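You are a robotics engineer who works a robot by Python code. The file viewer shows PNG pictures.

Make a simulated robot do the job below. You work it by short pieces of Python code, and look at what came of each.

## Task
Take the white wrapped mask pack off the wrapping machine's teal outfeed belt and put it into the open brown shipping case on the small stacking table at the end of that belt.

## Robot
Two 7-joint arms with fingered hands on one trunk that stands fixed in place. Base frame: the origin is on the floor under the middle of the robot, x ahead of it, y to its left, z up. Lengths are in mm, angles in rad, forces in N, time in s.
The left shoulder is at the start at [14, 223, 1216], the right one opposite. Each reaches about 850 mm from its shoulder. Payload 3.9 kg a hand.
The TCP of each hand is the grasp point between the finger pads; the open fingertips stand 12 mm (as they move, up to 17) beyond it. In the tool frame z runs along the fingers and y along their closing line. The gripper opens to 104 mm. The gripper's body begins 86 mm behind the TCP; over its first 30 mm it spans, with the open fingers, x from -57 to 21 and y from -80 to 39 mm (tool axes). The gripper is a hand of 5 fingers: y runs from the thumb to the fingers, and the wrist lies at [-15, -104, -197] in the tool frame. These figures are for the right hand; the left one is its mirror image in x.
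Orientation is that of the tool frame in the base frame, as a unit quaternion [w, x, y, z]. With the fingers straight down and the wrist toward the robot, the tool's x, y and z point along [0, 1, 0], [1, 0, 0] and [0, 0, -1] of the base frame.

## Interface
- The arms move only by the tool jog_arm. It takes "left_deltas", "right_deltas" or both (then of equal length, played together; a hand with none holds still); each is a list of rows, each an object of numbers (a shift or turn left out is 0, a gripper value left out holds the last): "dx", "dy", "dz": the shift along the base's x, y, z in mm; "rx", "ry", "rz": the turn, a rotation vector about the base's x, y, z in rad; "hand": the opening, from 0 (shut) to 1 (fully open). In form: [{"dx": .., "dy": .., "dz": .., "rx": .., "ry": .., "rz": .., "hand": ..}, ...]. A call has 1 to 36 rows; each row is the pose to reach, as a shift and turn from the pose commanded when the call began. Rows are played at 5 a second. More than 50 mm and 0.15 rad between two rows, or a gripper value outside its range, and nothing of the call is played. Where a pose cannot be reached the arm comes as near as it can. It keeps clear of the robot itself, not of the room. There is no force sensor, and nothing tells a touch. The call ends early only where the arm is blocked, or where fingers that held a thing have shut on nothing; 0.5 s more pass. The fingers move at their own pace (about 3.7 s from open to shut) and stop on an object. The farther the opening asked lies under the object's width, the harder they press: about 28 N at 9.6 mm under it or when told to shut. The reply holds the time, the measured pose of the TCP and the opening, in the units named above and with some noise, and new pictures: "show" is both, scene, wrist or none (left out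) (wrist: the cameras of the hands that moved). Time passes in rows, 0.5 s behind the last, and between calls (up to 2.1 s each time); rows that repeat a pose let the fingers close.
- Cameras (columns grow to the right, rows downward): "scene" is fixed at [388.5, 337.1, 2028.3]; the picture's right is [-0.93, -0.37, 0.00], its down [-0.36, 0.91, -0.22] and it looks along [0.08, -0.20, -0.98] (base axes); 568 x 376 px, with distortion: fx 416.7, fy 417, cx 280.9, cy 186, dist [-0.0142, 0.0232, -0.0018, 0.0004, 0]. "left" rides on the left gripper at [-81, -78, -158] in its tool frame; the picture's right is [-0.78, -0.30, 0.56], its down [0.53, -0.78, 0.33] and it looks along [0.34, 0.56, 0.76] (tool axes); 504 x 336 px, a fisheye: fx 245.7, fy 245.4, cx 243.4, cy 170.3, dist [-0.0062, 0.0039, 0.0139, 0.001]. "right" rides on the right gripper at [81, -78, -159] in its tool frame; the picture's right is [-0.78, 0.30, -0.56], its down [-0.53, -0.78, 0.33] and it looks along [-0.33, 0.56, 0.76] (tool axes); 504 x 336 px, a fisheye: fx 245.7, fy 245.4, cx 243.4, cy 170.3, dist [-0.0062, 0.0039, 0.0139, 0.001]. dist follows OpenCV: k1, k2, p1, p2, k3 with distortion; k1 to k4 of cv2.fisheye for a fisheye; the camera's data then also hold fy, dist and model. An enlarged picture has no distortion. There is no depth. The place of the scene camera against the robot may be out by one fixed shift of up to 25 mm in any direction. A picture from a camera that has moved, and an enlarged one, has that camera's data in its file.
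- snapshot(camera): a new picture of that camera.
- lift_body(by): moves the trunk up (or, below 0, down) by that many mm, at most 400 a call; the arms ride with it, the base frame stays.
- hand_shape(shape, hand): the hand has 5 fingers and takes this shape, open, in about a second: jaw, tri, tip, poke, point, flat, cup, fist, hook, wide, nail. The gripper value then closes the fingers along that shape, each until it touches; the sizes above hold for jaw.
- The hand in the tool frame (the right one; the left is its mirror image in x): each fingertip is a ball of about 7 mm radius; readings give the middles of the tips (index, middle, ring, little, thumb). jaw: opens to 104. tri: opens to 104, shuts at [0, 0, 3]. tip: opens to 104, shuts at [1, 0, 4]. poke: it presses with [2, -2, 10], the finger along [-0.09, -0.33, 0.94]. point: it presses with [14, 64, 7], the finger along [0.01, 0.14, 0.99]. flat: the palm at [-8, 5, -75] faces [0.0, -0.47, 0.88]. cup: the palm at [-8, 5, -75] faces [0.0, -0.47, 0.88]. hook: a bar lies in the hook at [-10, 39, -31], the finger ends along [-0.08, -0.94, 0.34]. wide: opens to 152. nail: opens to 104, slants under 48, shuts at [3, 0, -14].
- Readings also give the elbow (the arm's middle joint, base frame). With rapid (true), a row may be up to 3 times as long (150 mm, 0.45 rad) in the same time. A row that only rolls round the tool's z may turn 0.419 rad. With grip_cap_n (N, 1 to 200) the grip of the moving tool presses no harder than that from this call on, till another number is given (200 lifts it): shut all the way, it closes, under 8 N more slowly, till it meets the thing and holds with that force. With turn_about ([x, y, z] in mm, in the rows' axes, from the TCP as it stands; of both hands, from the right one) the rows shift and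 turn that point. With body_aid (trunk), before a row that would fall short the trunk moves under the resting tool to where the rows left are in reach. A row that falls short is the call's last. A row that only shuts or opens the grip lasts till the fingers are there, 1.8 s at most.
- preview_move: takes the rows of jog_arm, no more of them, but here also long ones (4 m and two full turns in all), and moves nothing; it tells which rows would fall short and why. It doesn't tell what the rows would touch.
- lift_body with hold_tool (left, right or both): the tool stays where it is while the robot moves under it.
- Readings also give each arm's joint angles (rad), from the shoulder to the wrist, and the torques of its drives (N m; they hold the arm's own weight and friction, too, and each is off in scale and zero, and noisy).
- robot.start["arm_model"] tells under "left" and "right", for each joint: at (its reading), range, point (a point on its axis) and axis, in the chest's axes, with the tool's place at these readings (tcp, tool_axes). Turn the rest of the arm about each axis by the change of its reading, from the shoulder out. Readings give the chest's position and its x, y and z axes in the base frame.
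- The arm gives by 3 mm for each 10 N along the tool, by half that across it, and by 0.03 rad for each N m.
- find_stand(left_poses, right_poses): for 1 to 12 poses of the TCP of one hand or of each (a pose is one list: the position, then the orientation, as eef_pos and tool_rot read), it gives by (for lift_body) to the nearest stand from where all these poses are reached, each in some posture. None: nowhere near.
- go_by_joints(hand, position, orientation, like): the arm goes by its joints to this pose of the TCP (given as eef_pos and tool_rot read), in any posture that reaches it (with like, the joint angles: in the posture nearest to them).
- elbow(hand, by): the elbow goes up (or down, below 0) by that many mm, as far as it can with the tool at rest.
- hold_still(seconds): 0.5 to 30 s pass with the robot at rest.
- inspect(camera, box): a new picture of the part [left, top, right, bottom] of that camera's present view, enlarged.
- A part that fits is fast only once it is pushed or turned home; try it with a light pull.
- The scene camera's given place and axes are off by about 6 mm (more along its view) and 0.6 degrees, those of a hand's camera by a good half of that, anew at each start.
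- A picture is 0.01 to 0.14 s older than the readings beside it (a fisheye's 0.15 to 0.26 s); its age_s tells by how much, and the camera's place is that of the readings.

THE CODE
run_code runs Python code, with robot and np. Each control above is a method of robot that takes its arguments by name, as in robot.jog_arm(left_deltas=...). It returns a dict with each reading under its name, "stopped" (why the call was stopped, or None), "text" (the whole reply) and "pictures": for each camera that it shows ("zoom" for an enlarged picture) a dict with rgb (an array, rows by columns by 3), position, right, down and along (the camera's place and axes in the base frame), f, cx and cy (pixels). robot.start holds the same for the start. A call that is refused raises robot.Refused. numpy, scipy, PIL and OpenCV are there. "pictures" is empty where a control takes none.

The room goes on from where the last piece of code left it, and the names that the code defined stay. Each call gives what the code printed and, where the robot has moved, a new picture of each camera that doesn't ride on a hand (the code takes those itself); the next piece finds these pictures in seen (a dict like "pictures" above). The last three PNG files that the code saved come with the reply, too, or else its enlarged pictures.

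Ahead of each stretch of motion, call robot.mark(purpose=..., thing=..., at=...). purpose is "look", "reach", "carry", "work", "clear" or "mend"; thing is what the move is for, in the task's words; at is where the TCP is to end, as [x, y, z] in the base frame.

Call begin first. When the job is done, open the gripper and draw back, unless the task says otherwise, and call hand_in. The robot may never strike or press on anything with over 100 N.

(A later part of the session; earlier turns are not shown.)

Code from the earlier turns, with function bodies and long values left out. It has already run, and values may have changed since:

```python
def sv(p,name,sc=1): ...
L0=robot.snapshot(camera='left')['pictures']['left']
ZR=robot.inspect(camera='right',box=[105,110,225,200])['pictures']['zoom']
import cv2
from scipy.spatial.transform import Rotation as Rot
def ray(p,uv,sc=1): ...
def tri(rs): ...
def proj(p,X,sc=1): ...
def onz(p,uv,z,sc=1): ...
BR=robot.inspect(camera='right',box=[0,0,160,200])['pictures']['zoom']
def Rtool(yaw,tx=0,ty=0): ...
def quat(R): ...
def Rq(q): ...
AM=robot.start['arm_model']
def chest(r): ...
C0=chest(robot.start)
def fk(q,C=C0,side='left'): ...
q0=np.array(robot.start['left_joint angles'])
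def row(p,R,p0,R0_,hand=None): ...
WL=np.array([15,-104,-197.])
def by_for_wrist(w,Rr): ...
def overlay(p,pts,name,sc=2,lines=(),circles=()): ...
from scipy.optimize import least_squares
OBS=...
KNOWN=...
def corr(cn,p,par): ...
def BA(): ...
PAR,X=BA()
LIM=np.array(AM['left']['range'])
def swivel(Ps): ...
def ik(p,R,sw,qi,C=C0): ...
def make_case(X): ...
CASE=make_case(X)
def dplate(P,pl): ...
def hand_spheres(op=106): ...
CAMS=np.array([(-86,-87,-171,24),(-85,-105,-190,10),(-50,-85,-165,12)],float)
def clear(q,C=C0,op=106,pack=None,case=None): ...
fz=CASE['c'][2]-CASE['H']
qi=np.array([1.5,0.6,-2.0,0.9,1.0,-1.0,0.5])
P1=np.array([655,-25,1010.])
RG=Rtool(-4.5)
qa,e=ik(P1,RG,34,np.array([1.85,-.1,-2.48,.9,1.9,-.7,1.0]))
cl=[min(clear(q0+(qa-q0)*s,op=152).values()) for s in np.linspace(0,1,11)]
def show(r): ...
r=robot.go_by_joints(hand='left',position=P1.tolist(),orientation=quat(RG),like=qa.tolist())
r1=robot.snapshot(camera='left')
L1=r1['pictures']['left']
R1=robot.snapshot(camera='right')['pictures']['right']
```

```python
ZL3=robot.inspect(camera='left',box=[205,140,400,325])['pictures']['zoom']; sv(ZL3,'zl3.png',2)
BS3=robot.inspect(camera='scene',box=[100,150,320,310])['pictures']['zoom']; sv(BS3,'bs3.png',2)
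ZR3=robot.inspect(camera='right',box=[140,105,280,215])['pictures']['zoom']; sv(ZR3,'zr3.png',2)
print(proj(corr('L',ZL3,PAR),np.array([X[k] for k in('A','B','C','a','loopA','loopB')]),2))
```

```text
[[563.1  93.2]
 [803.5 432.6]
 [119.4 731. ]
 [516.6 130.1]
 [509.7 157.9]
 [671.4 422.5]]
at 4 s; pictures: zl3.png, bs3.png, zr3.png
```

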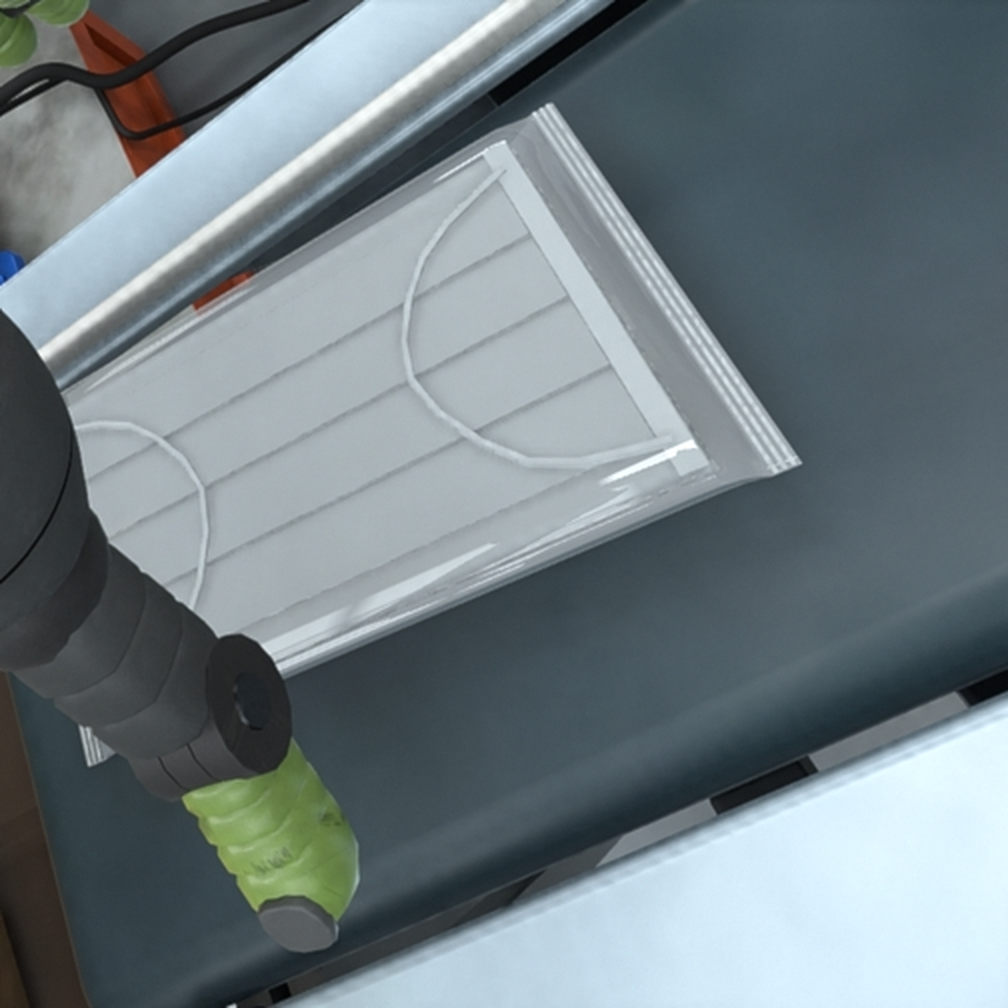

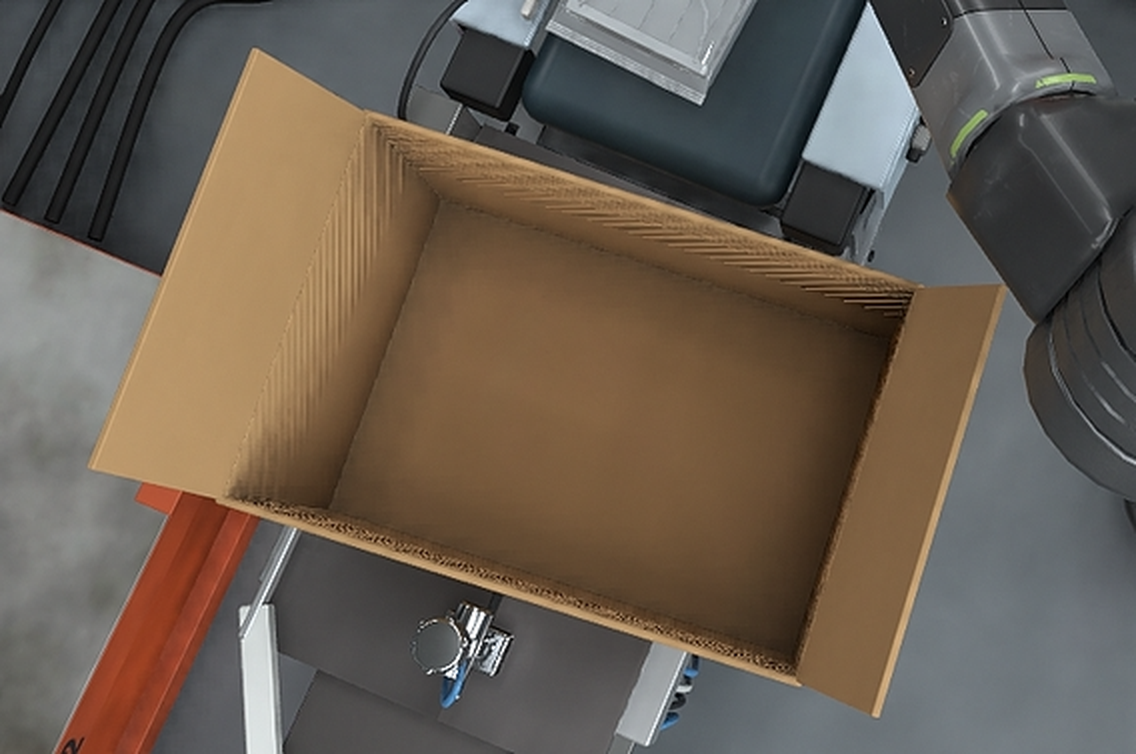

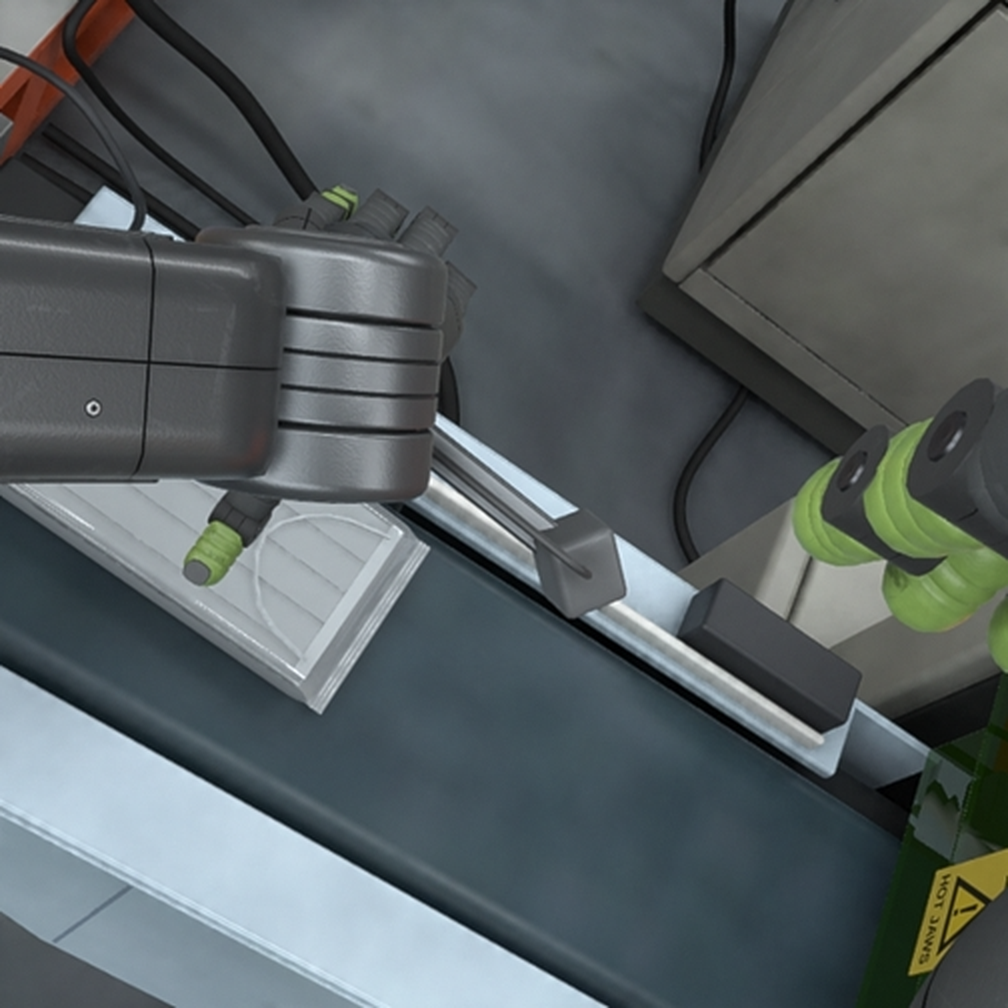

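```python
for n,uv in {'A':(552,102),'B':(802,463),'C':(88,767),'a':(505,141),'loopA':(503,170),'loopB':(670,440)}.items(): OBS.append(('L',ZL3,n,uv,2,2.5))
for n,uv in {'rimFR':(366,110),'rimFL':(217,501),'rimNL':(799,686),'rimNR':(919,286),'flapFR':(255,48),'flapFL':(90,467),'flapNR':(1005,286),'flapNL':(878,717),'floorFR':(441,198),'floorFL':(331,507)}.items(): OBS.append(('S',BS3,n,uv,2,3.))
OBS+=[('L',L1,'railin2',(924,74),2,2.),('R',ZR3,'railin2',(832,776),2,3.),('L',L0,'railin2',(927,132),2,2.),
      ('L',L1,'rod2',(901,72),2,2.),('R',ZR3,'rod2',(820,741),2,3.),('L',L0,'rod2',(918,131),2,2.)]
p1=np.array(r1['left_eef_pos']) if 'left_eef_pos' in r1 else np.array(r['left_eef_pos']);Rr1=Rq(r['left_tool_rot'])
tips1=p1+np.array(r['left_fingertips'])@Rr1.T
KNOWN.append(('R',ZR3,tips1[4],(207,563),2,4.))
PAR,X=BA();CASE=make_case(X);print({k:v for k,v in CASE.items() if k!='pl'})
ZS3=robot.inspect(camera='scene',box=[190,70,290,140])['pictures']['zoom']
overlay(corr('S',ZS3,PAR),list(tips1)+[p1+Rr1@WL],'o1.png')
def case_lines(case):
    return [[o,o+a,o+a+b,o+b,o] for o,a,b in case['pl'].values()]
overlay(corr('R',BR,PAR),[],'o2.png',lines=case_lines(CASE))
overlay(corr('L',L1,PAR),list(tips1),'o3.png',lines=case_lines(CASE))
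```

```text
cost 21.23858162065436 202
S [ -7.9 -15.5   9. ] [0.04, 0.42, -0.22]
L [1.2 1.6 4.6] [-0.01, 0.3, -0.15]
R [-0.3 -0.9 -0.8] [0.14, -0.22, 0.1]
A [ 697.4 -112.   910.6] [1.7 1.  3.2]
B [ 593.1 -103.5  911.5] [1.1 1.  2.8]
C [609.   99.4 914.3] [1.2 1.2 1.8]
D [712.9  91.2 911.3] [1.9 1.2 3.6]
a [693.  -95.8 917.1] [1.6 1.  2.9]
d [706.2  75.2 918.3] [1.9 1.2 3.6]
flapFL [ 738.7  396.9 1179.4] [3.  2.  4.5]
flapFR [ 754.7  204.2 1180.7] [3.  1.4 4.4]
flapNL [ 388.1  368.  1161.3] [1.4 2.  4.2]
flapNR [ 404.6  175.  1160.3] [1.2 1.2 5.5]
floorFL [719.4 391.3 882.2] [3.6 2.4 8.4]
floorFR [737.4 203.4 878.9] [ 4.8  2.  13. ]
hole [742.8  79.2 919.4] [2.  1.2 3.6]
loopA [685.7 -90.6 919.2] [1.5 1.  2.9]
loopB [608.5 -83.9 917.2] [1.2 1.  2.9]
nearrail [542.9 103.6 902.2] [1.9 1.2 4.9]
railin [720.  103.6 904.3] [2.  1.2 3.7]
railin2 [ 719.9 -368.8  902. ] [3.7 4.9 6. ]
railout [769.8 103.8 904.9] [2.2 1.2 3.7]
rimFL [ 709.8  396.  1092.9] [3.  2.1 5. ]
rimFR [ 727.4  199.7 1092.4] [3.1 1.5 5.7]
rimNL [ 427.2  372.4 1079.6] [1.6 2.1 5.3]
rimNR [ 444.8  177.  1074.9] [1.5 1.4 7. ]
rod2 [ 727.8 -349.6  911.3] [4.  5.  6.3]
{'c': array([ 577.3,  286.3, 1084.9]), 'a': np.float64(4.907217977926199), 'hl': np.float64(141.77206794749966), 'hw': np.float64(98.31756078875412), 'H': np.float64(202.75634700022238), 'ex': array([1. , 0.1, 0. ]), 'ey': array([-0.1,  1. ,  0. ])}
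at 4 s; pictures: o1.png, o2.png, o3.png
```

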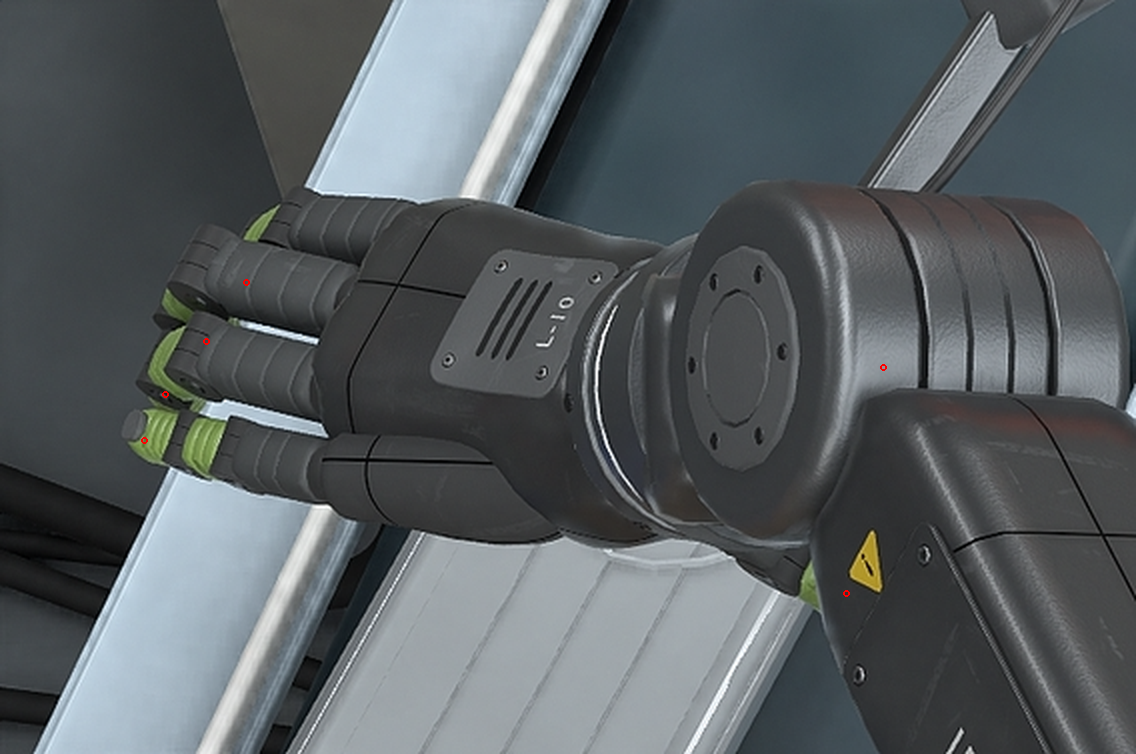

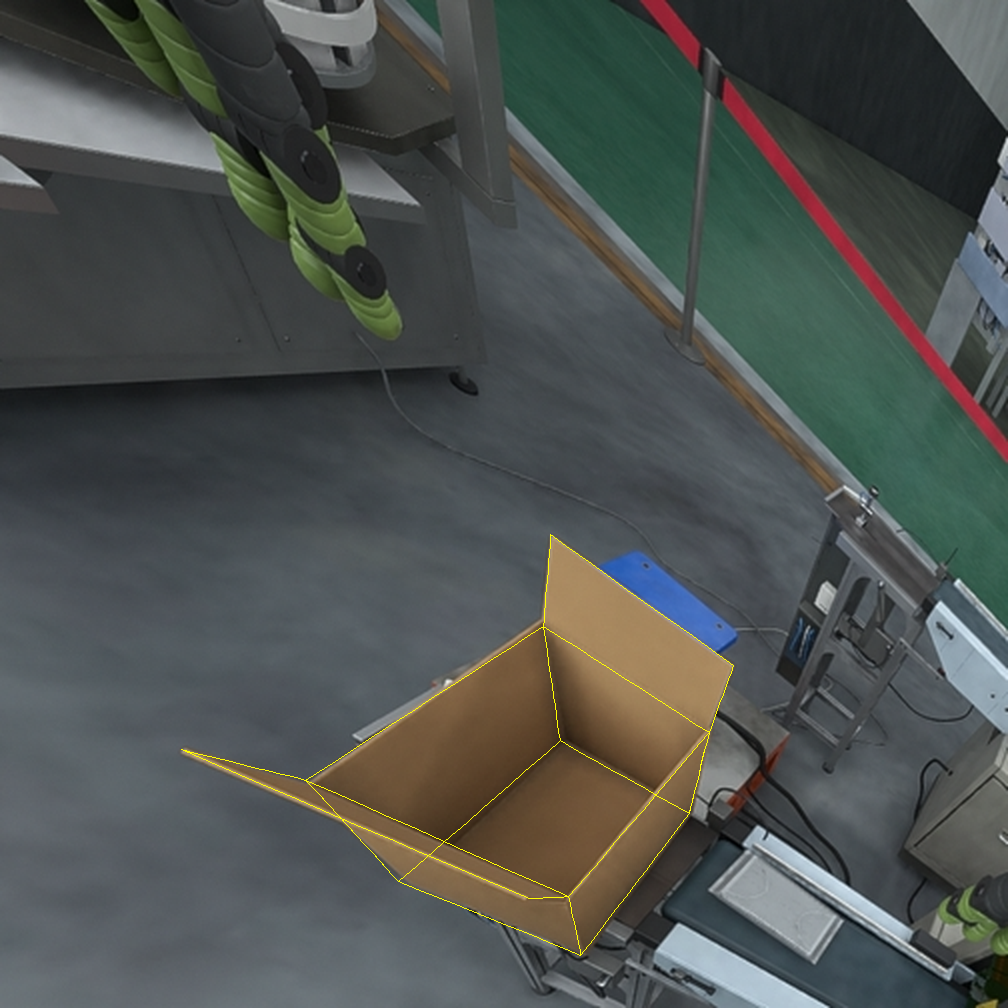

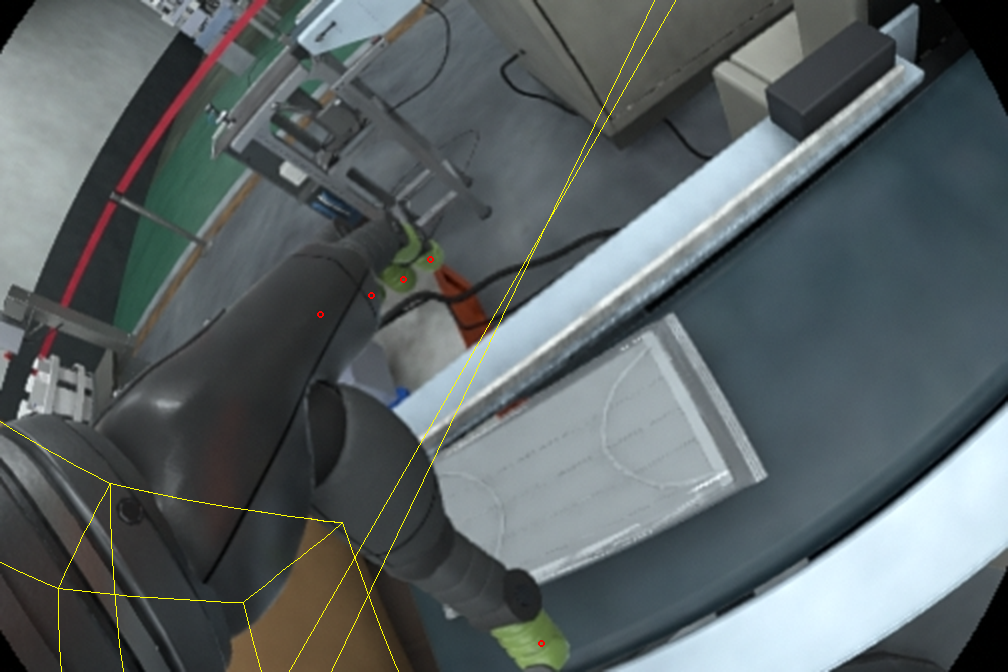

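```python
def case_pts(v):
    c=v[:3];Rc=Rot.from_rotvec(v[3:6]).as_matrix();hl,hw,H,fl,an,af=v[6:12];t=4
    P={}
    for n,sx,sy in(('NR',-1,-1),('FR',1,-1),('FL',1,1),('NL',-1,1)):
        P['rim'+n]=[sx*hl,sy*hw,0];a=an if sx<0 else af
        P['flap'+n]=[sx*(hl+fl*np.sin(a)),sy*hw,fl*np.cos(a)]
        P['floor'+n]=[sx*(hl-t),sy*(hw-t),-H+t];P['bot'+n]=[sx*hl,sy*hw,-H]
    return {k:c+Rc@np.array(x) for k,x in P.items()},Rc
CO=[o for o in OBS if o[2][:3] in('rim','fla','flo')]+[('R',BR,'botNR',(586,954),2,3.),('R',ZR,'botFR',(179,165),2,4.)]
def fit_case():
    cc=[corr(o[0],o[1],PAR) for o in CO]
    def res(v):
        P,_=case_pts(v);return np.concatenate([(proj(c,P[o[2]],o[4])[0]-o[3])/o[5] for c,o in zip(cc,CO)])
    so=least_squares(res,[577,286,1085,0,0,.085,142,98,205,92,.4,.4],loss='soft_l1');v=so.x
    print(so.cost,v[:3],np.degrees(v[3:6]),v[6:10],np.degrees(v[10:]))
    P,Rc=case_pts(v)
    def pl(a,b,c): return (P[a],P[b]-P[a],P[c]-P[a])
    return dict(c=v[:3],R=Rc,hl=v[6],hw=v[7],H=v[8],P=P,pl={'right':pl('rimNR','rimFR','botNR'),'left':pl('rimNL','rimFL','botNL'),'near':pl('rimNR','rimNL','botNR'),'far':pl('rimFR','rimFL','botFR'),'nflap':pl('rimNR','rimNL','flapNR'),'fflap':pl('rimFR','rimFL','flapFR')})
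CASE=fit_case();print(CASE['P'])
q1=np.array(r['left_joint angles']);C1=chest(r);p,R,Ps,As=fk(q1,C1)
def armboxes(Ps,As):
    u=-As[4];a=As[3];b=np.cross(u,a);a2=As[5];b2=np.cross(u,a2)
    return [(Ps[4]-25*u,np.array([u,a,b]),np.array([28,48,42.])),(Ps[4]+20*u,np.array([u,a2,b2]),np.array([20,37,37.])),(Ps[4]+110*u,np.array([u,a2,b2]),np.array([75,36,31.]))]
def boxlines(c,M,h):
    L=[]
    for s in(-1,1): L.append([c+(np.array([s,i,j])*h)@M for i,j in((-1,-1),(1,-1),(1,1),(-1,1),(-1,-1))])
    for i in range(4): L.append([L[0][i],L[1][i]])
    return L
def cyl(c,a,r,h):
    b=np.cross(a,[0,0,1.]);b/=np.linalg.norm(b);d=np.cross(a,b)
    return [[c+s*h*a+r*(np.cos(t)*b+np.sin(t)*d) for t in np.linspace(0,6.283,20)] for s in(-1,1)]
lines=sum([boxlines(*b) for b in armboxes(Ps,As)],[])+cyl(Ps[3],As[3],50,48)+cyl(Ps[5],As[5],37,43)
ES=robot.inspect(camera='scene',box=[230,75,420,265])['pictures']['zoom'];overlay(corr('S',ES,PAR),list(Ps[3:]),'o1.png',lines=lines)
ER=robot.inspect(camera='right',box=[0,100,200,210])['pictures']['zoom'];overlay(corr('R',R1,PAR),list(Ps[3:]),'o2.png',sc=3,lines=lines)
rl=[[[x,-130,z],[x,80,z]] for x,z in((720,903),(727.5,908))]
overlay(corr('L',ZL3,PAR),[X[k] for k in 'ABCD'],'o3.png',lines=rl+[[X[k] for k in 'ABCDA']],circles=[([727.5,y,908],5) for y in(-90,-30,20)])
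```

```text
12.436134109144133 [ 576.9  286.3 1087.1] [-0.1 -3.2  4.7] [141.9  97.5 215.3  89.4] [22.9 22.1]
{'rimNR': array([ 443.7,  177.5, 1079.5]), 'flapNR': array([ 404.4,  174.6, 1159.8]), 'floorNR': array([459.3, 181.8, 868.8]), 'botNR': array([455.9, 177.4, 864.6]), 'rimFR': array([ 726.1,  200.8, 1095.5]), 'flapFR': array([ 754.9,  203.6, 1180.1]), 'floorFR': array([733.7, 204.5, 884.3]), 'botFR': array([738.2, 200.8, 880.6]), 'rimFL': array([ 710. ,  395.2, 1094.6]), 'flapFL': array([ 738.8,  398. , 1179.2]), 'floorFL': array([718.3, 390.9, 883.4]), 'botFL': array([722.2, 395.2, 879.7]), 'rimNL': array([ 427.7,  371.9, 1078.6]), 'flapNL': array([ 388.4,  369. , 1158.9]), 'floorNL': array([444. , 368.2, 867.9]), 'botNL': array([439.9, 371.8, 863.7])}
at 4 s; pictures: o1.png, o2.png, o3.png
```

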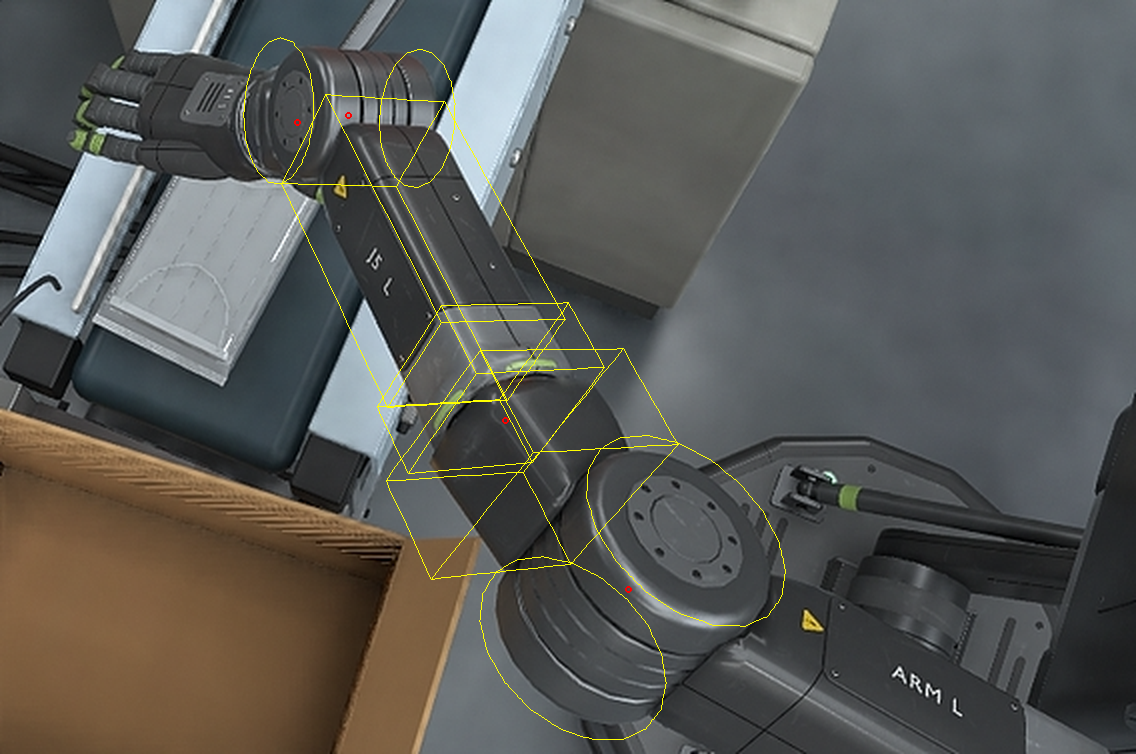

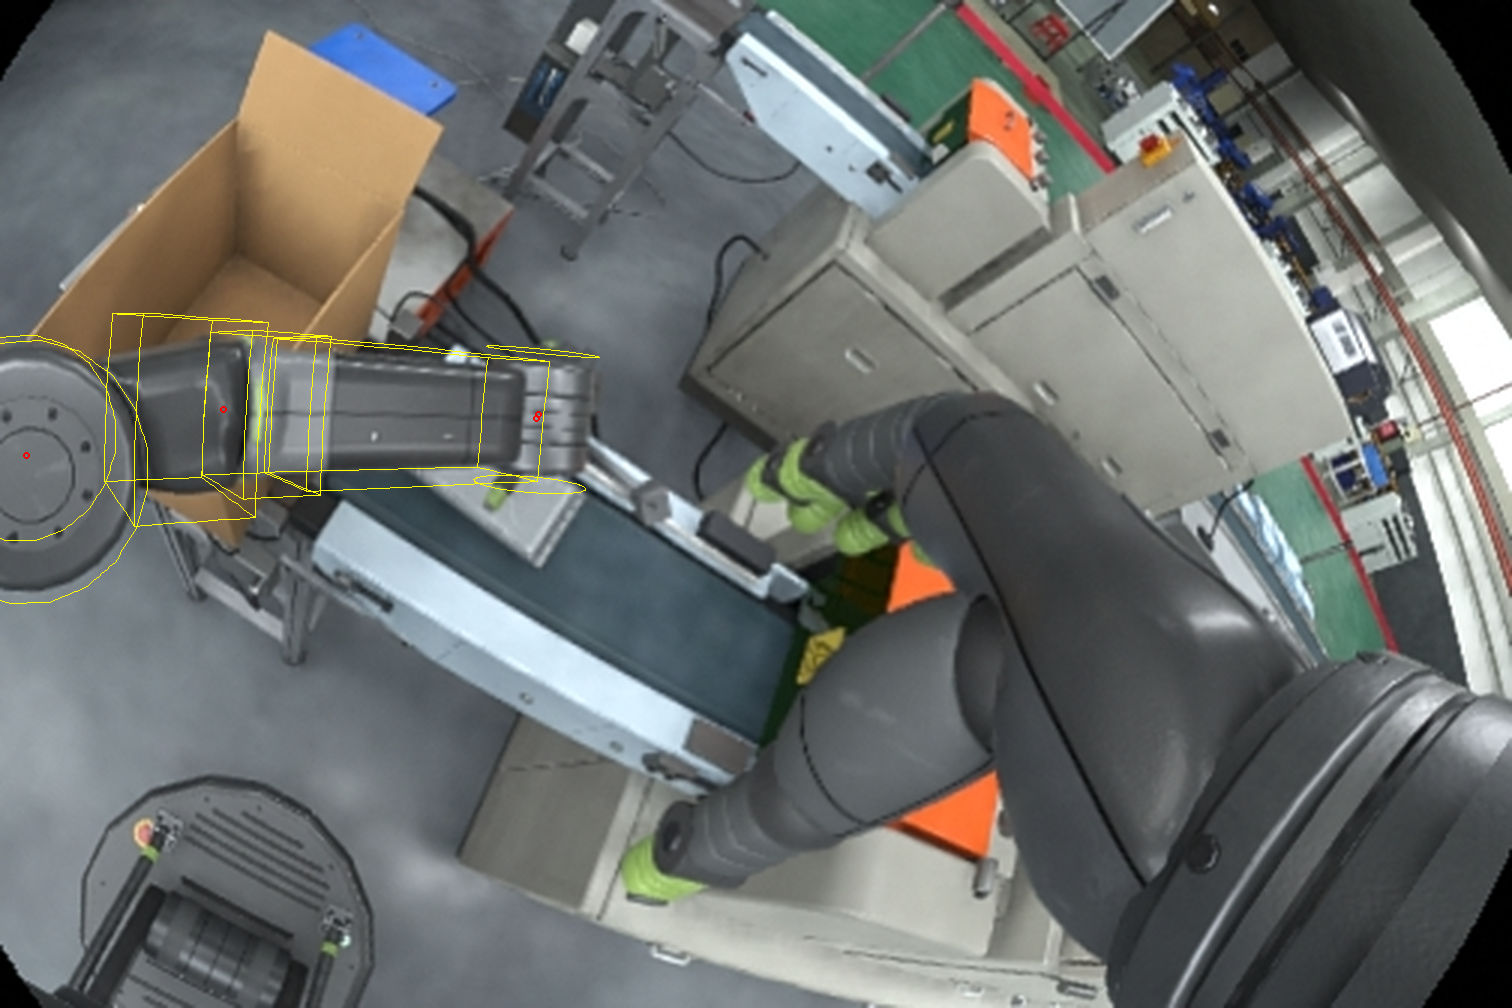

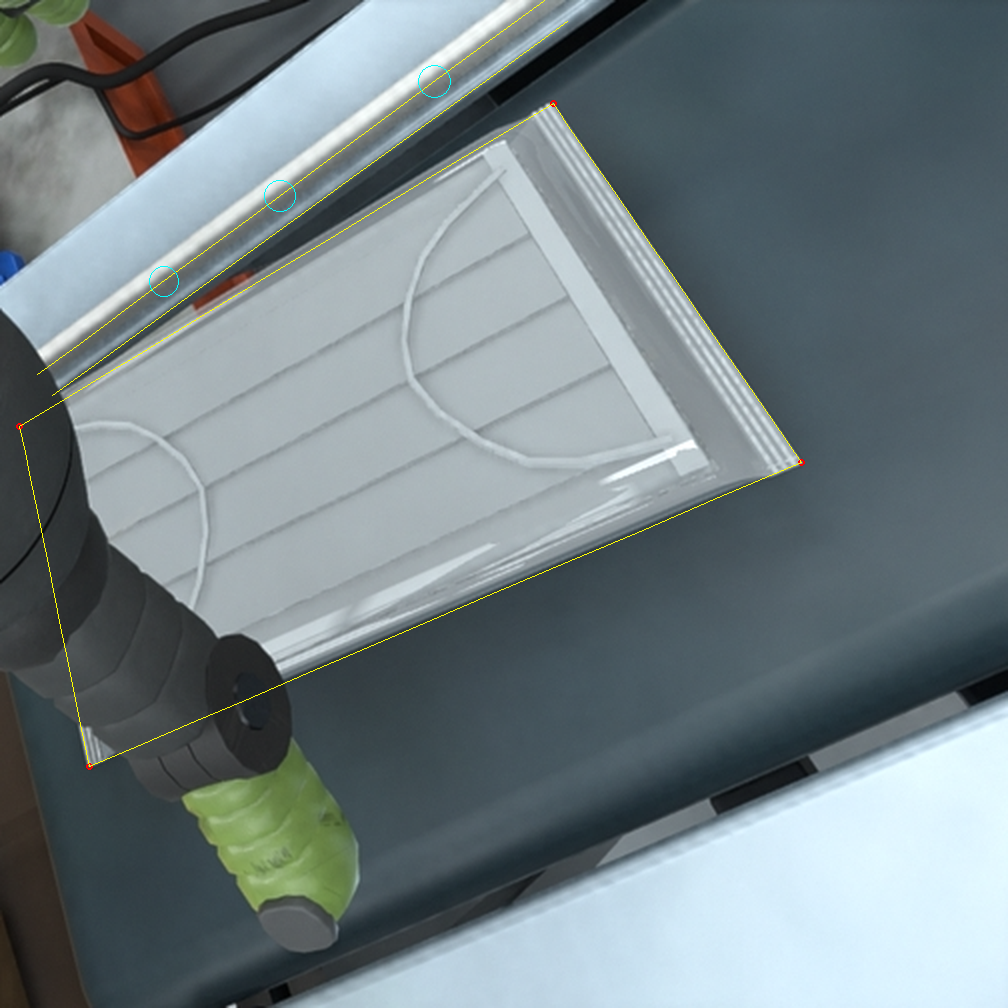

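```python
def armboxes(Ps,As):
    u=-As[4];a=As[3];b=np.cross(u,a);a2=As[5];b2=np.cross(u,a2)
    return [(Ps[4]-20*u,np.array([u,a,b]),np.array([35,38,38.])),(Ps[4]+35*u,np.array([u,a2,b2]),np.array([20,34,32.])),(Ps[4]+115*u,np.array([u,a2,b2]),np.array([70,33,29.]))]
def dbox(P,c,M,h,rr=8):
    d=np.abs((P-c)@M.T)-(h-rr);return np.linalg.norm(np.maximum(d,0),axis=1)+np.minimum(d.max(1),0)-rr
def dcyl(P,c,a,r,h,rr=5):
    z=(P-c)@a;d=np.stack([np.linalg.norm(P-c-z[:,None]*a,axis=1)-r+rr,np.abs(z)-h+rr],1);return np.linalg.norm(np.maximum(d,0),axis=1)+np.minimum(d.max(1),0)-rr
CP=[];CN=[]
for n,(o,a,b) in CASE['pl'].items():
    for s in np.linspace(0,1,50):
        for t in np.linspace(0,1,25): CP.append(o+s*a+t*b);CN.append(n)
CP=np.array(CP)
def clear(q,C=None,op=106,pack=None):
    C=C or C1
    p,R,Ps,As=fk(q,C);G={}
    h=hand_spheres(op);G['hand']=(p+h[:,:3]@R.T,h[:,3]);G['cam']=(p+CAMS[:,:3]@R.T,CAMS[:,3])
    if pack is not None: G['pack']=(p+pack@R.T,0.)
    out={}
    for g,(P,r) in G.items():
        b=min(((dplate(P,pl)-r-4).min(),n) for n,pl in CASE['pl'].items());out[g]=(round(b[0]),b[1])
    for g,d in(('wrist',dcyl(CP,Ps[5],As[5],35,41)-4),('fore',np.min([dbox(CP,*b) for b in armboxes(Ps,As)],0)),('elbow',dcyl(CP,Ps[3],As[3],49,47))):
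        out[g]=(round(d.min()),CN[d.argmin()])
    return out
for sw in(35,45,52,60,70):
    q,e=ik(np.array([649,-22,914.]),RG,sw,q1,C1);Ps=fk(q,C1)[2];print(sw,round(swivel(Ps)),q.round(2).tolist(),Ps[3],clear(q))
PK=np.array([[16+sx*104,sy*52,3+sz*8] for sx in(-1,-.5,0,.5,1) for sy in(-1,1) for sz in(-1,1)],float)
def place_pose(al,dx,dy,h,yaw=90,be=0):
    Rr=CASE['R']@Rtool(yaw,al,be)
    return CASE['c']+CASE['R']@np.array([dx,dy,-CASE['H']+4+h+11*np.cos(np.radians(al))+60*np.sin(np.radians(al))]),Rr
for al in(15,20,25):
  for dx in(0,10):
    p,Rr=place_pose(al,dx,0,0)
    for sw in(40,50,60,70):
        q,e=ik(p,Rr,sw,np.array([1.75,.45,-2.45,.95,2.0,-1,2.1]),C1);Ps=fk(q,C1)[2]
        print(al,dx,p,'sw%.0f'%swivel(Ps),'j3 %.2f'%q[2],clear(q,pack=PK))
```

```text
35 35 [1.76, -0.15, -2.5, 0.9, 1.72, -0.58, 1.13] [ 335.9  163.1 1257.7] {'hand': (150, 'right'), 'cam': (235, 'right'), 'wrist': (140, 'right'), 'fore': (41, 'nflap'), 'elbow': (54, 'nflap')}
45 45 [1.71, -0.09, -2.35, 0.9, 1.55, -0.66, 1.14] [ 339.8  179.  1244.3] {'hand': (150, 'right'), 'cam': (235, 'right'), 'wrist': (141, 'right'), 'fore': (28, 'nflap'), 'elbow': (40, 'nflap')}
52 53 [1.67, -0.05, -2.22, 0.9, 1.43, -0.73, 1.14] [ 341.9  189.8 1232. ] {'hand': (150, 'right'), 'cam': (235, 'right'), 'wrist': (141, 'right'), 'fore': (16, 'nflap'), 'elbow': (29, 'nflap')}
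60 60 [1.63, -0.02, -2.12, 0.9, 1.34, -0.78, 1.12] [ 342.9  197.8 1220.4] {'hand': (150, 'right'), 'cam': (235, 'right'), 'wrist': (140, 'right'), 'fore': (4, 'nflap'), 'elbow': (19, 'nflap')}
70 70 [1.56, 0.01, -1.96, 0.9, 1.21, -0.86, 1.09] [ 343.2  207.3 1201.9] {'hand': (150, 'right'), 'cam': (235, 'right'), 'wrist': (139, 'right'), 'fore': (-13, 'nflap'), 'elbow': (9, 'nflap')}
15 0 [587.4 286.3 902.2] sw43 j3 -2.46 {'hand': (18, 'left'), 'cam': (28, 'far'), 'pack': (18, 'near'), 'wrist': (2, 'right'), 'fore': (22, 'nflap'), 'elbow': (68, 'nflap')}
15 0 [587.4 286.3 902.2] sw44 j3 -2.46 {'hand': (18, 'left'), 'cam': (28, 'far'), 'pack': (18, 'near'), 'wrist': (2, 'right'), 'fore': (21, 'nflap'), 'elbow': (68, 'nflap')}
15 0 [587.4 286.3 902.2] sw60 j3 -2.16 {'hand': (18, 'left'), 'cam': (28, 'far'), 'pack': (18, 'near'), 'wrist': (2, 'right'), 'fore': (2, 'nflap'), 'elbow': (45, 'nflap')}
15 0 [587.4 286.3 902.2] sw70 j3 -1.97 {'hand': (18, 'left'), 'cam': (28, 'far'), 'pack': (18, 'near'), 'wrist': (2, 'right'), 'fore': (-11, 'nflap'), 'elbow': (40, 'nflap')}
15 10 [597.3 287.2 902.8] sw43 j3 -2.46 {'hand': (18, 'left'), 'cam': (18, 'far'), 'pack': (28, 'near'), 'wrist': (2, 'right'), 'fore': (19, 'nflap'), 'elbow': (62, 'nflap')}
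15 10 [597.3 287.2 902.8] sw50 j3 -2.34 {'hand': (18, 'left'), 'cam': (18, 'far'), 'pack': (28, 'near'), 'wrist': (2, 'right'), 'fore': (10, 'nflap'), 'elbow': (53, 'nflap')}
15 10 [597.3 287.2 902.8] sw60 j3 -2.15 {'hand': (18, 'left'), 'cam': (18, 'far'), 'pack': (28, 'near'), 'wrist': (2, 'right'), 'fore': (-3, 'nflap'), 'elbow': (40, 'nflap')}
15 10 [597.3 287.2 902.8] sw70 j3 -1.96 {'hand': (18, 'left'), 'cam': (18, 'far'), 'pack': (28, 'near'), 'wrist': (2, 'right'), 'fore': (-14, 'nflap'), 'elbow': (34, 'nflap')}
20 0 [587.1 286.3 906.9] sw40 j3 -2.53 {'hand': (18, 'left'), 'cam': (29, 'far'), 'pack': (18, 'near'), 'wrist': (22, 'right'), 'fore': (29, 'nflap'), 'elbow': (81, 'nflap')}
20 0 [587.1 286.3 906.9] sw50 j3 -2.36 {'hand': (18, 'left'), 'cam': (29, 'far'), 'pack': (18, 'near'), 'wrist': (22, 'right'), 'fore': (19, 'nflap'), 'elbow': (67, 'nflap')}
20 0 [587.1 286.3 906.9] sw60 j3 -2.17 {'hand': (18, 'left'), 'cam': (29, 'far'), 'pack': (18, 'near'), 'wrist': (22, 'right'), 'fore': (7, 'nflap'), 'elbow': (55, 'nflap')}
20 0 [587.1 286.3 906.9] sw70 j3 -1.97 {'hand': (18, 'left'), 'cam': (29, 'far'), 'pack': (18, 'near'), 'wrist': (22, 'right'), 'fore': (-6, 'nflap'), 'elbow': (50, 'nflap')}
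20 10 [597.  287.2 907.5] sw40 j3 -2.52 {'hand': (18, 'left'), 'cam': (19, 'far'), 'pack': (28, 'near'), 'wrist': (22, 'right'), 'fore': (30, 'nflap'), 'elbow': (74, 'nflap')}
20 10 [597.  287.2 907.5] sw50 j3 -2.35 {'hand': (18, 'left'), 'cam': (19, 'far'), 'pack': (28, 'near'), 'wrist': (22, 'right'), 'fore': (17, 'nflap'), 'elbow': (61, 'nflap')}
20 10 [597.  287.2 907.5] sw60 j3 -2.16 {'hand': (18, 'left'), 'cam': (19, 'far'), 'pack': (28, 'near'), 'wrist': (22, 'right'), 'fore': (4, 'nflap'), 'elbow': (48, 'nflap')}
20 10 [597.  287.2 907.5] sw70 j3 -1.97 {'hand': (18, 'left'), 'cam': (19, 'far'), 'pack': (28, 'near'), 'wrist': (22, 'right'), 'fore': (-8, 'nflap'), 'elbow': (43, 'nflap')}
25 0 [586.8 286.3 911.4] sw40 j3 -2.54 {'hand': (17, 'left'), 'cam': (30, 'far'), 'pack': (18, 'near'), 'wrist': (42, 'right'), 'fore': (33, 'nflap'), 'elbow': (88, 'nflap')}
25 0 [586.8 286.3 911.4] sw41 j3 -2.53 {'hand': (17, 'left'), 'cam': (30, 'far'), 'pack': (18, 'near'), 'wrist': (42, 'right'), 'fore': (32, 'nflap'), 'elbow': (86, 'nflap')}
25 0 [586.8 286.3 911.4] sw60 j3 -2.18 {'hand': (17, 'left'), 'cam': (30, 'far'), 'pack': (18, 'near'), 'wrist': (42, 'right'), 'fore': (11, 'nflap'), 'elbow': (65, 'nflap')}
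25 0 [586.8 286.3 911.4] sw70 j3 -1.98 {'hand': (17, 'left'), 'cam': (30, 'far'), 'pack': (18, 'near'), 'wrist': (42, 'right'), 'fore': (-4, 'nflap'), 'elbow': (60, 'nflap')}
25 10 [596.8 287.2 911.9] sw40 j3 -2.53 {'hand': (17, 'left'), 'cam': (21, 'far'), 'pack': (28, 'near'), 'wrist': (43, 'right'), 'fore': (34, 'nflap'), 'elbow': (80, 'nflap')}
25 10 [596.8 287.2 911.9] sw50 j3 -2.36 {'hand': (17, 'left'), 'cam': (21, 'far'), 'pack': (28, 'near'), 'wrist': (42, 'right'), 'fore': (22, 'nflap'), 'elbow': (67, 'nflap')}
25 10 [596.8 287.2 911.9] sw60 j3 -2.17 {'hand': (17, 'left'), 'cam': (21, 'far'), 'pack': (28, 'near'), 'wrist': (42, 'right'), 'fore': (9, 'nflap'), 'elbow': (57, 'nflap')}
25 10 [596.8 287.2 911.9] sw70 j3 -1.97 {'hand': (17, 'left'), 'cam': (21, 'far'), 'pack': (28, 'near'), 'wrist': (42, 'right'), 'fore': (-3, 'nflap'), 'elbow': (52, 'nflap')}
at 4 s; pictures: none, as the robot has not moved
```

```python
robot.mark(purpose='reach',thing='white wrapped mask pack',at=[649,-22,914])
r=robot.elbow(hand='left',by=22);show(r)
CMD=[P1.copy(),RG.copy()]
def play(poses,hands=None,**kw):
    rows=[row(p,R,CMD[0],CMD[1],None if hands is None else hands[i]) for i,(p,R) in enumerate(poses)]
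    r=robot.jog_arm(left_deltas=rows,**kw);CMD[0]=np.array(poses[-1][0],float);CMD[1]=poses[-1][1];show(r);return r
def ease(n): s=np.arange(1,n+1)/n; return s*s*(3-2*s)
P2=np.array([649,-22,948.])
if r['stopped'] is None:
    r=play([(P1+(P2-P1)*s,RG) for s in ease(6)],hands=list(np.linspace(1,0.77,7)[1:]))
    ZL4=robot.inspect(camera='left',box=[185,105,400,325])['pictures']['zoom']
    p=np.array(r['left_eef_pos']);tips2=p+np.array(r['left_fingertips'])@Rq(r['left_tool_rot']).T;print(tips2)
    sv(ZL4,'zl4.png',2)
    overlay(corr('L',ZL4,PAR),[X[k] for k in ('A','B','C','D','a','loopA','loopB')],'o3.png',lines=rl+[[X[k] for k in 'ABCDA']]+[[t,t-[0,0,34]] for t in tips2],circles=[(t,7) for t in tips2]+[(t-[0,0,34],7) for t in tips2])
```

```text
stopped None t 4.6
  left_eef_pos [654.6, -26.5, 1010.3]
  left_tool_rot [0.0, 0.735, 0.679, 0.0]
  left_opening 151.6
  left_fingertips [[-6.5, 81.8, -13.2], [10.8, 83.1, -12.6], [28.2, 83.9, -16.6], [46.2, 76.0, -35.2], [0.0, -82.7, -15.1]]
  left_joint angles [1.925, -0.105, -2.393, 0.93, 1.845, -0.723, 0.977]
  left_joint torques [28.08, 2.26, 2.62, -5.5, -0.39, 0.31, -0.05]
  left_elbow [322.1, 176.7, 1307.0]
  chest position [-24.2, -0.7, 1213.9]
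  trunk travel left (down, up) [-330.0, 61.0]
  right_eef_pos [365.6, -64.4, 1445.3]
  swivel 37.960575815260086 fk [ 653.9  -26.  1010.4] {'hand': (157, 'right'), 'cam': (255, 'right'), 'wrist': (183, 'right'), 'fore': (87, 'nflap'), 'elbow': (102, 'nflap')}
stopped None t 6.2
  left_eef_pos [648.5, -23.4, 947.4]
  left_tool_rot [0.0, 0.735, 0.679, 0.0]
  left_opening 120.4
  left_fingertips [[-6.5, 65.0, -1.3], [11.4, 66.3, -0.1], [26.6, 67.0, -3.5], [44.2, 63.8, -24.9], [-0.2, -66.3, -2.5]]
  left_joint angles [1.768, -0.049, -2.264, 0.956, 1.532, -0.737, 1.119]
  left_joint torques [28.31, 0.25, 3.43, -4.29, -0.36, 0.26, -0.04]
  left_elbow [339.1, 192.7, 1260.7]
  chest position [-23.1, -0.6, 1215.4]
  trunk travel left (down, up) [-330.0, 61.0]
  right_eef_pos [365.6, -63.7, 1445.4]
  swivel 49.051866634452985 fk [648.3 -22.8 948.9] {'hand': (152, 'right'), 'cam': (238, 'right'), 'wrist': (153, 'right'), 'fore': (40, 'nflap'), 'elbow': (55, 'nflap')}
[[712.8 -35.  948.7]
 [715.5 -17.3 947.5]
 [717.4  -2.2 950.9]
 [715.6  15.6 972.3]
 [582.4 -18.4 949.9]]
at 6 s; pictures: scene, zl4.png, o3.png
```

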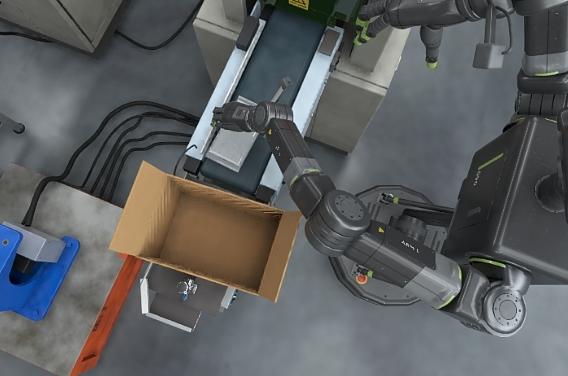

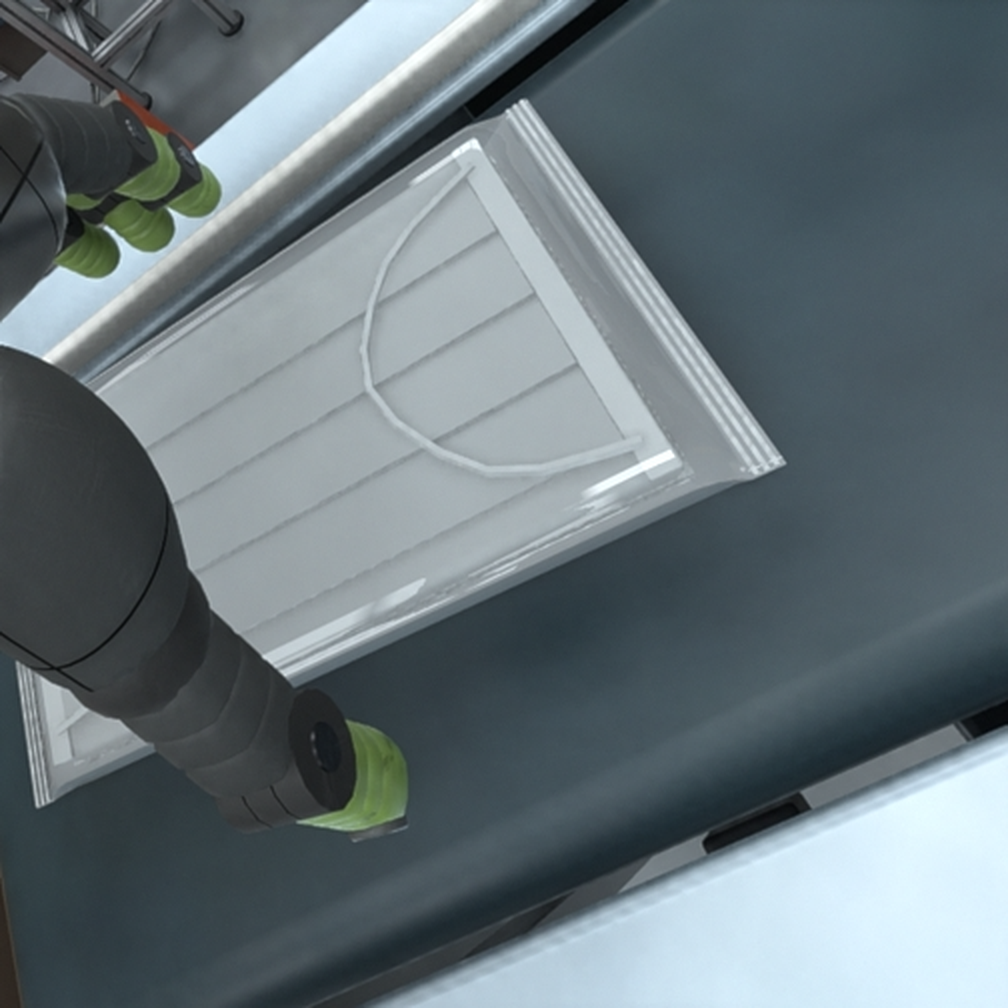

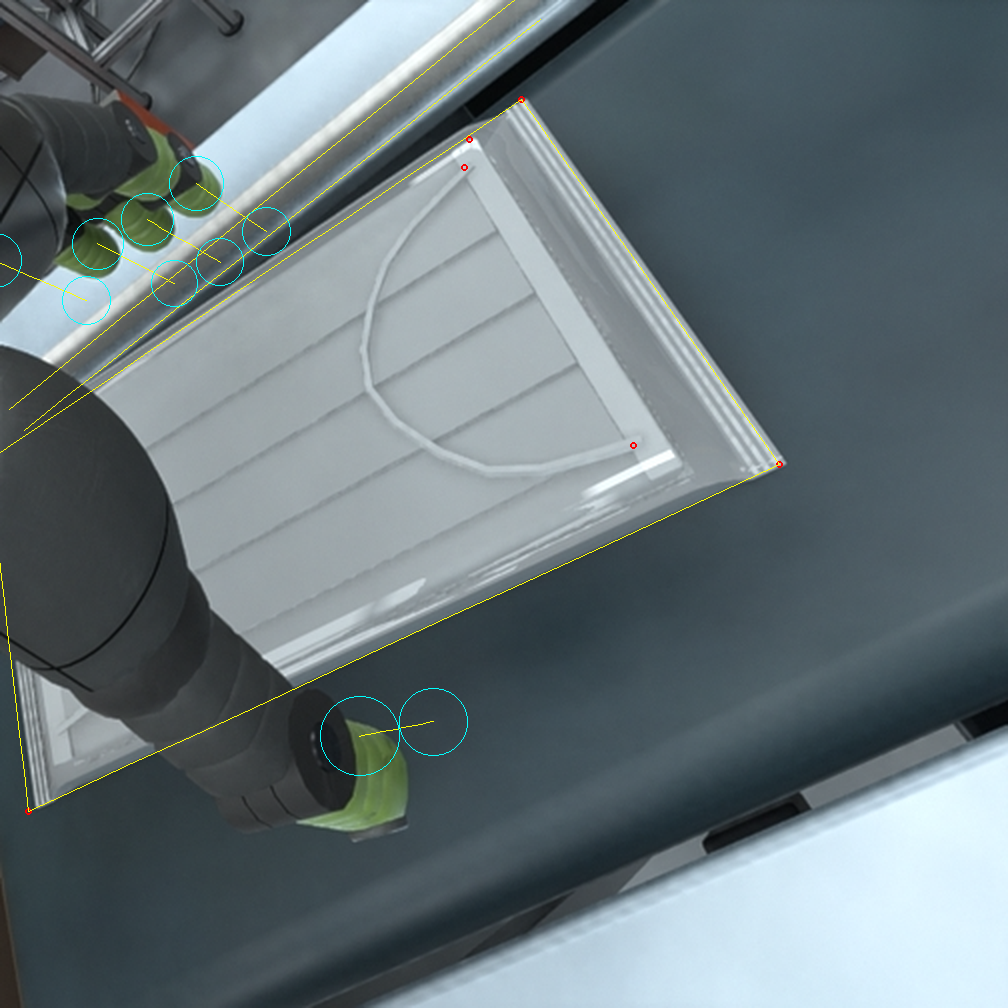

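```python
for n,uv in {'A':(525,99),'B':(787,463),'C':(36,808),'a':(476,138),'loopA':(471,165),'loopB':(641,440)}.items(): OBS.append(('L',ZL4,n,uv,2,3.))
import io,contextlib
with contextlib.redirect_stdout(io.StringIO()): PAR,X=BA()
print(PAR['L'][:3],{k:X[k] for k in('A','B','C','D','a','d','loopA','loopB','railin','rod2')},np.mean([X[k] for k in 'ABCD'],0))
rr=robot.inspect(camera='left',box=[185,105,400,325]);print(rr['text']);ZL5=rr['pictures']['zoom'];print(ZL4['position'],ZL5['position'])
print(robot.preview_move(left_deltas=[dict(dx=1,dz=-34)])['text'])
overlay(corr('L',ZL5,PAR),[X[k] for k in ('A','B','C','D','a','loopA','loopB')],'o3.png',circles=[(t,7) for t in tips2])
```

```text
[0.7 1.3 5.1] {'A': array([ 697.5, -112.3,  910.4]), 'B': array([ 593.3, -104.1,  911. ]), 'C': array([609. ,  98.9, 912.9]), 'D': array([713. ,  90.9, 910.3]), 'a': array([693.3, -96.3, 916.2]), 'd': array([706.3,  74.9, 917.3]), 'loopA': array([686.1, -91.1, 918.4]), 'loopB': array([608.9, -84.7, 916.3]), 'railin': array([720.1, 103.3, 903.2]), 'rod2': array([ 729.2, -350.7,  910. ])} [653.2  -6.6 911.1]
1.72 times; it has an f, cx and cy of its own
[ 562.4  -97.  1107.6] [ 562.4  -97.  1107.6]
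every row is in reach
left fingertips at the last pose, as now bent (base frame): [[714.0, -33.0, 915.0], [717.0, -16.0, 914.0], [719.0, 0.0, 918.0], [717.0, 16.0, 938.0], [583.0, -17.0, 917.0]]
at 6 s; pictures: scene, o3.png
```

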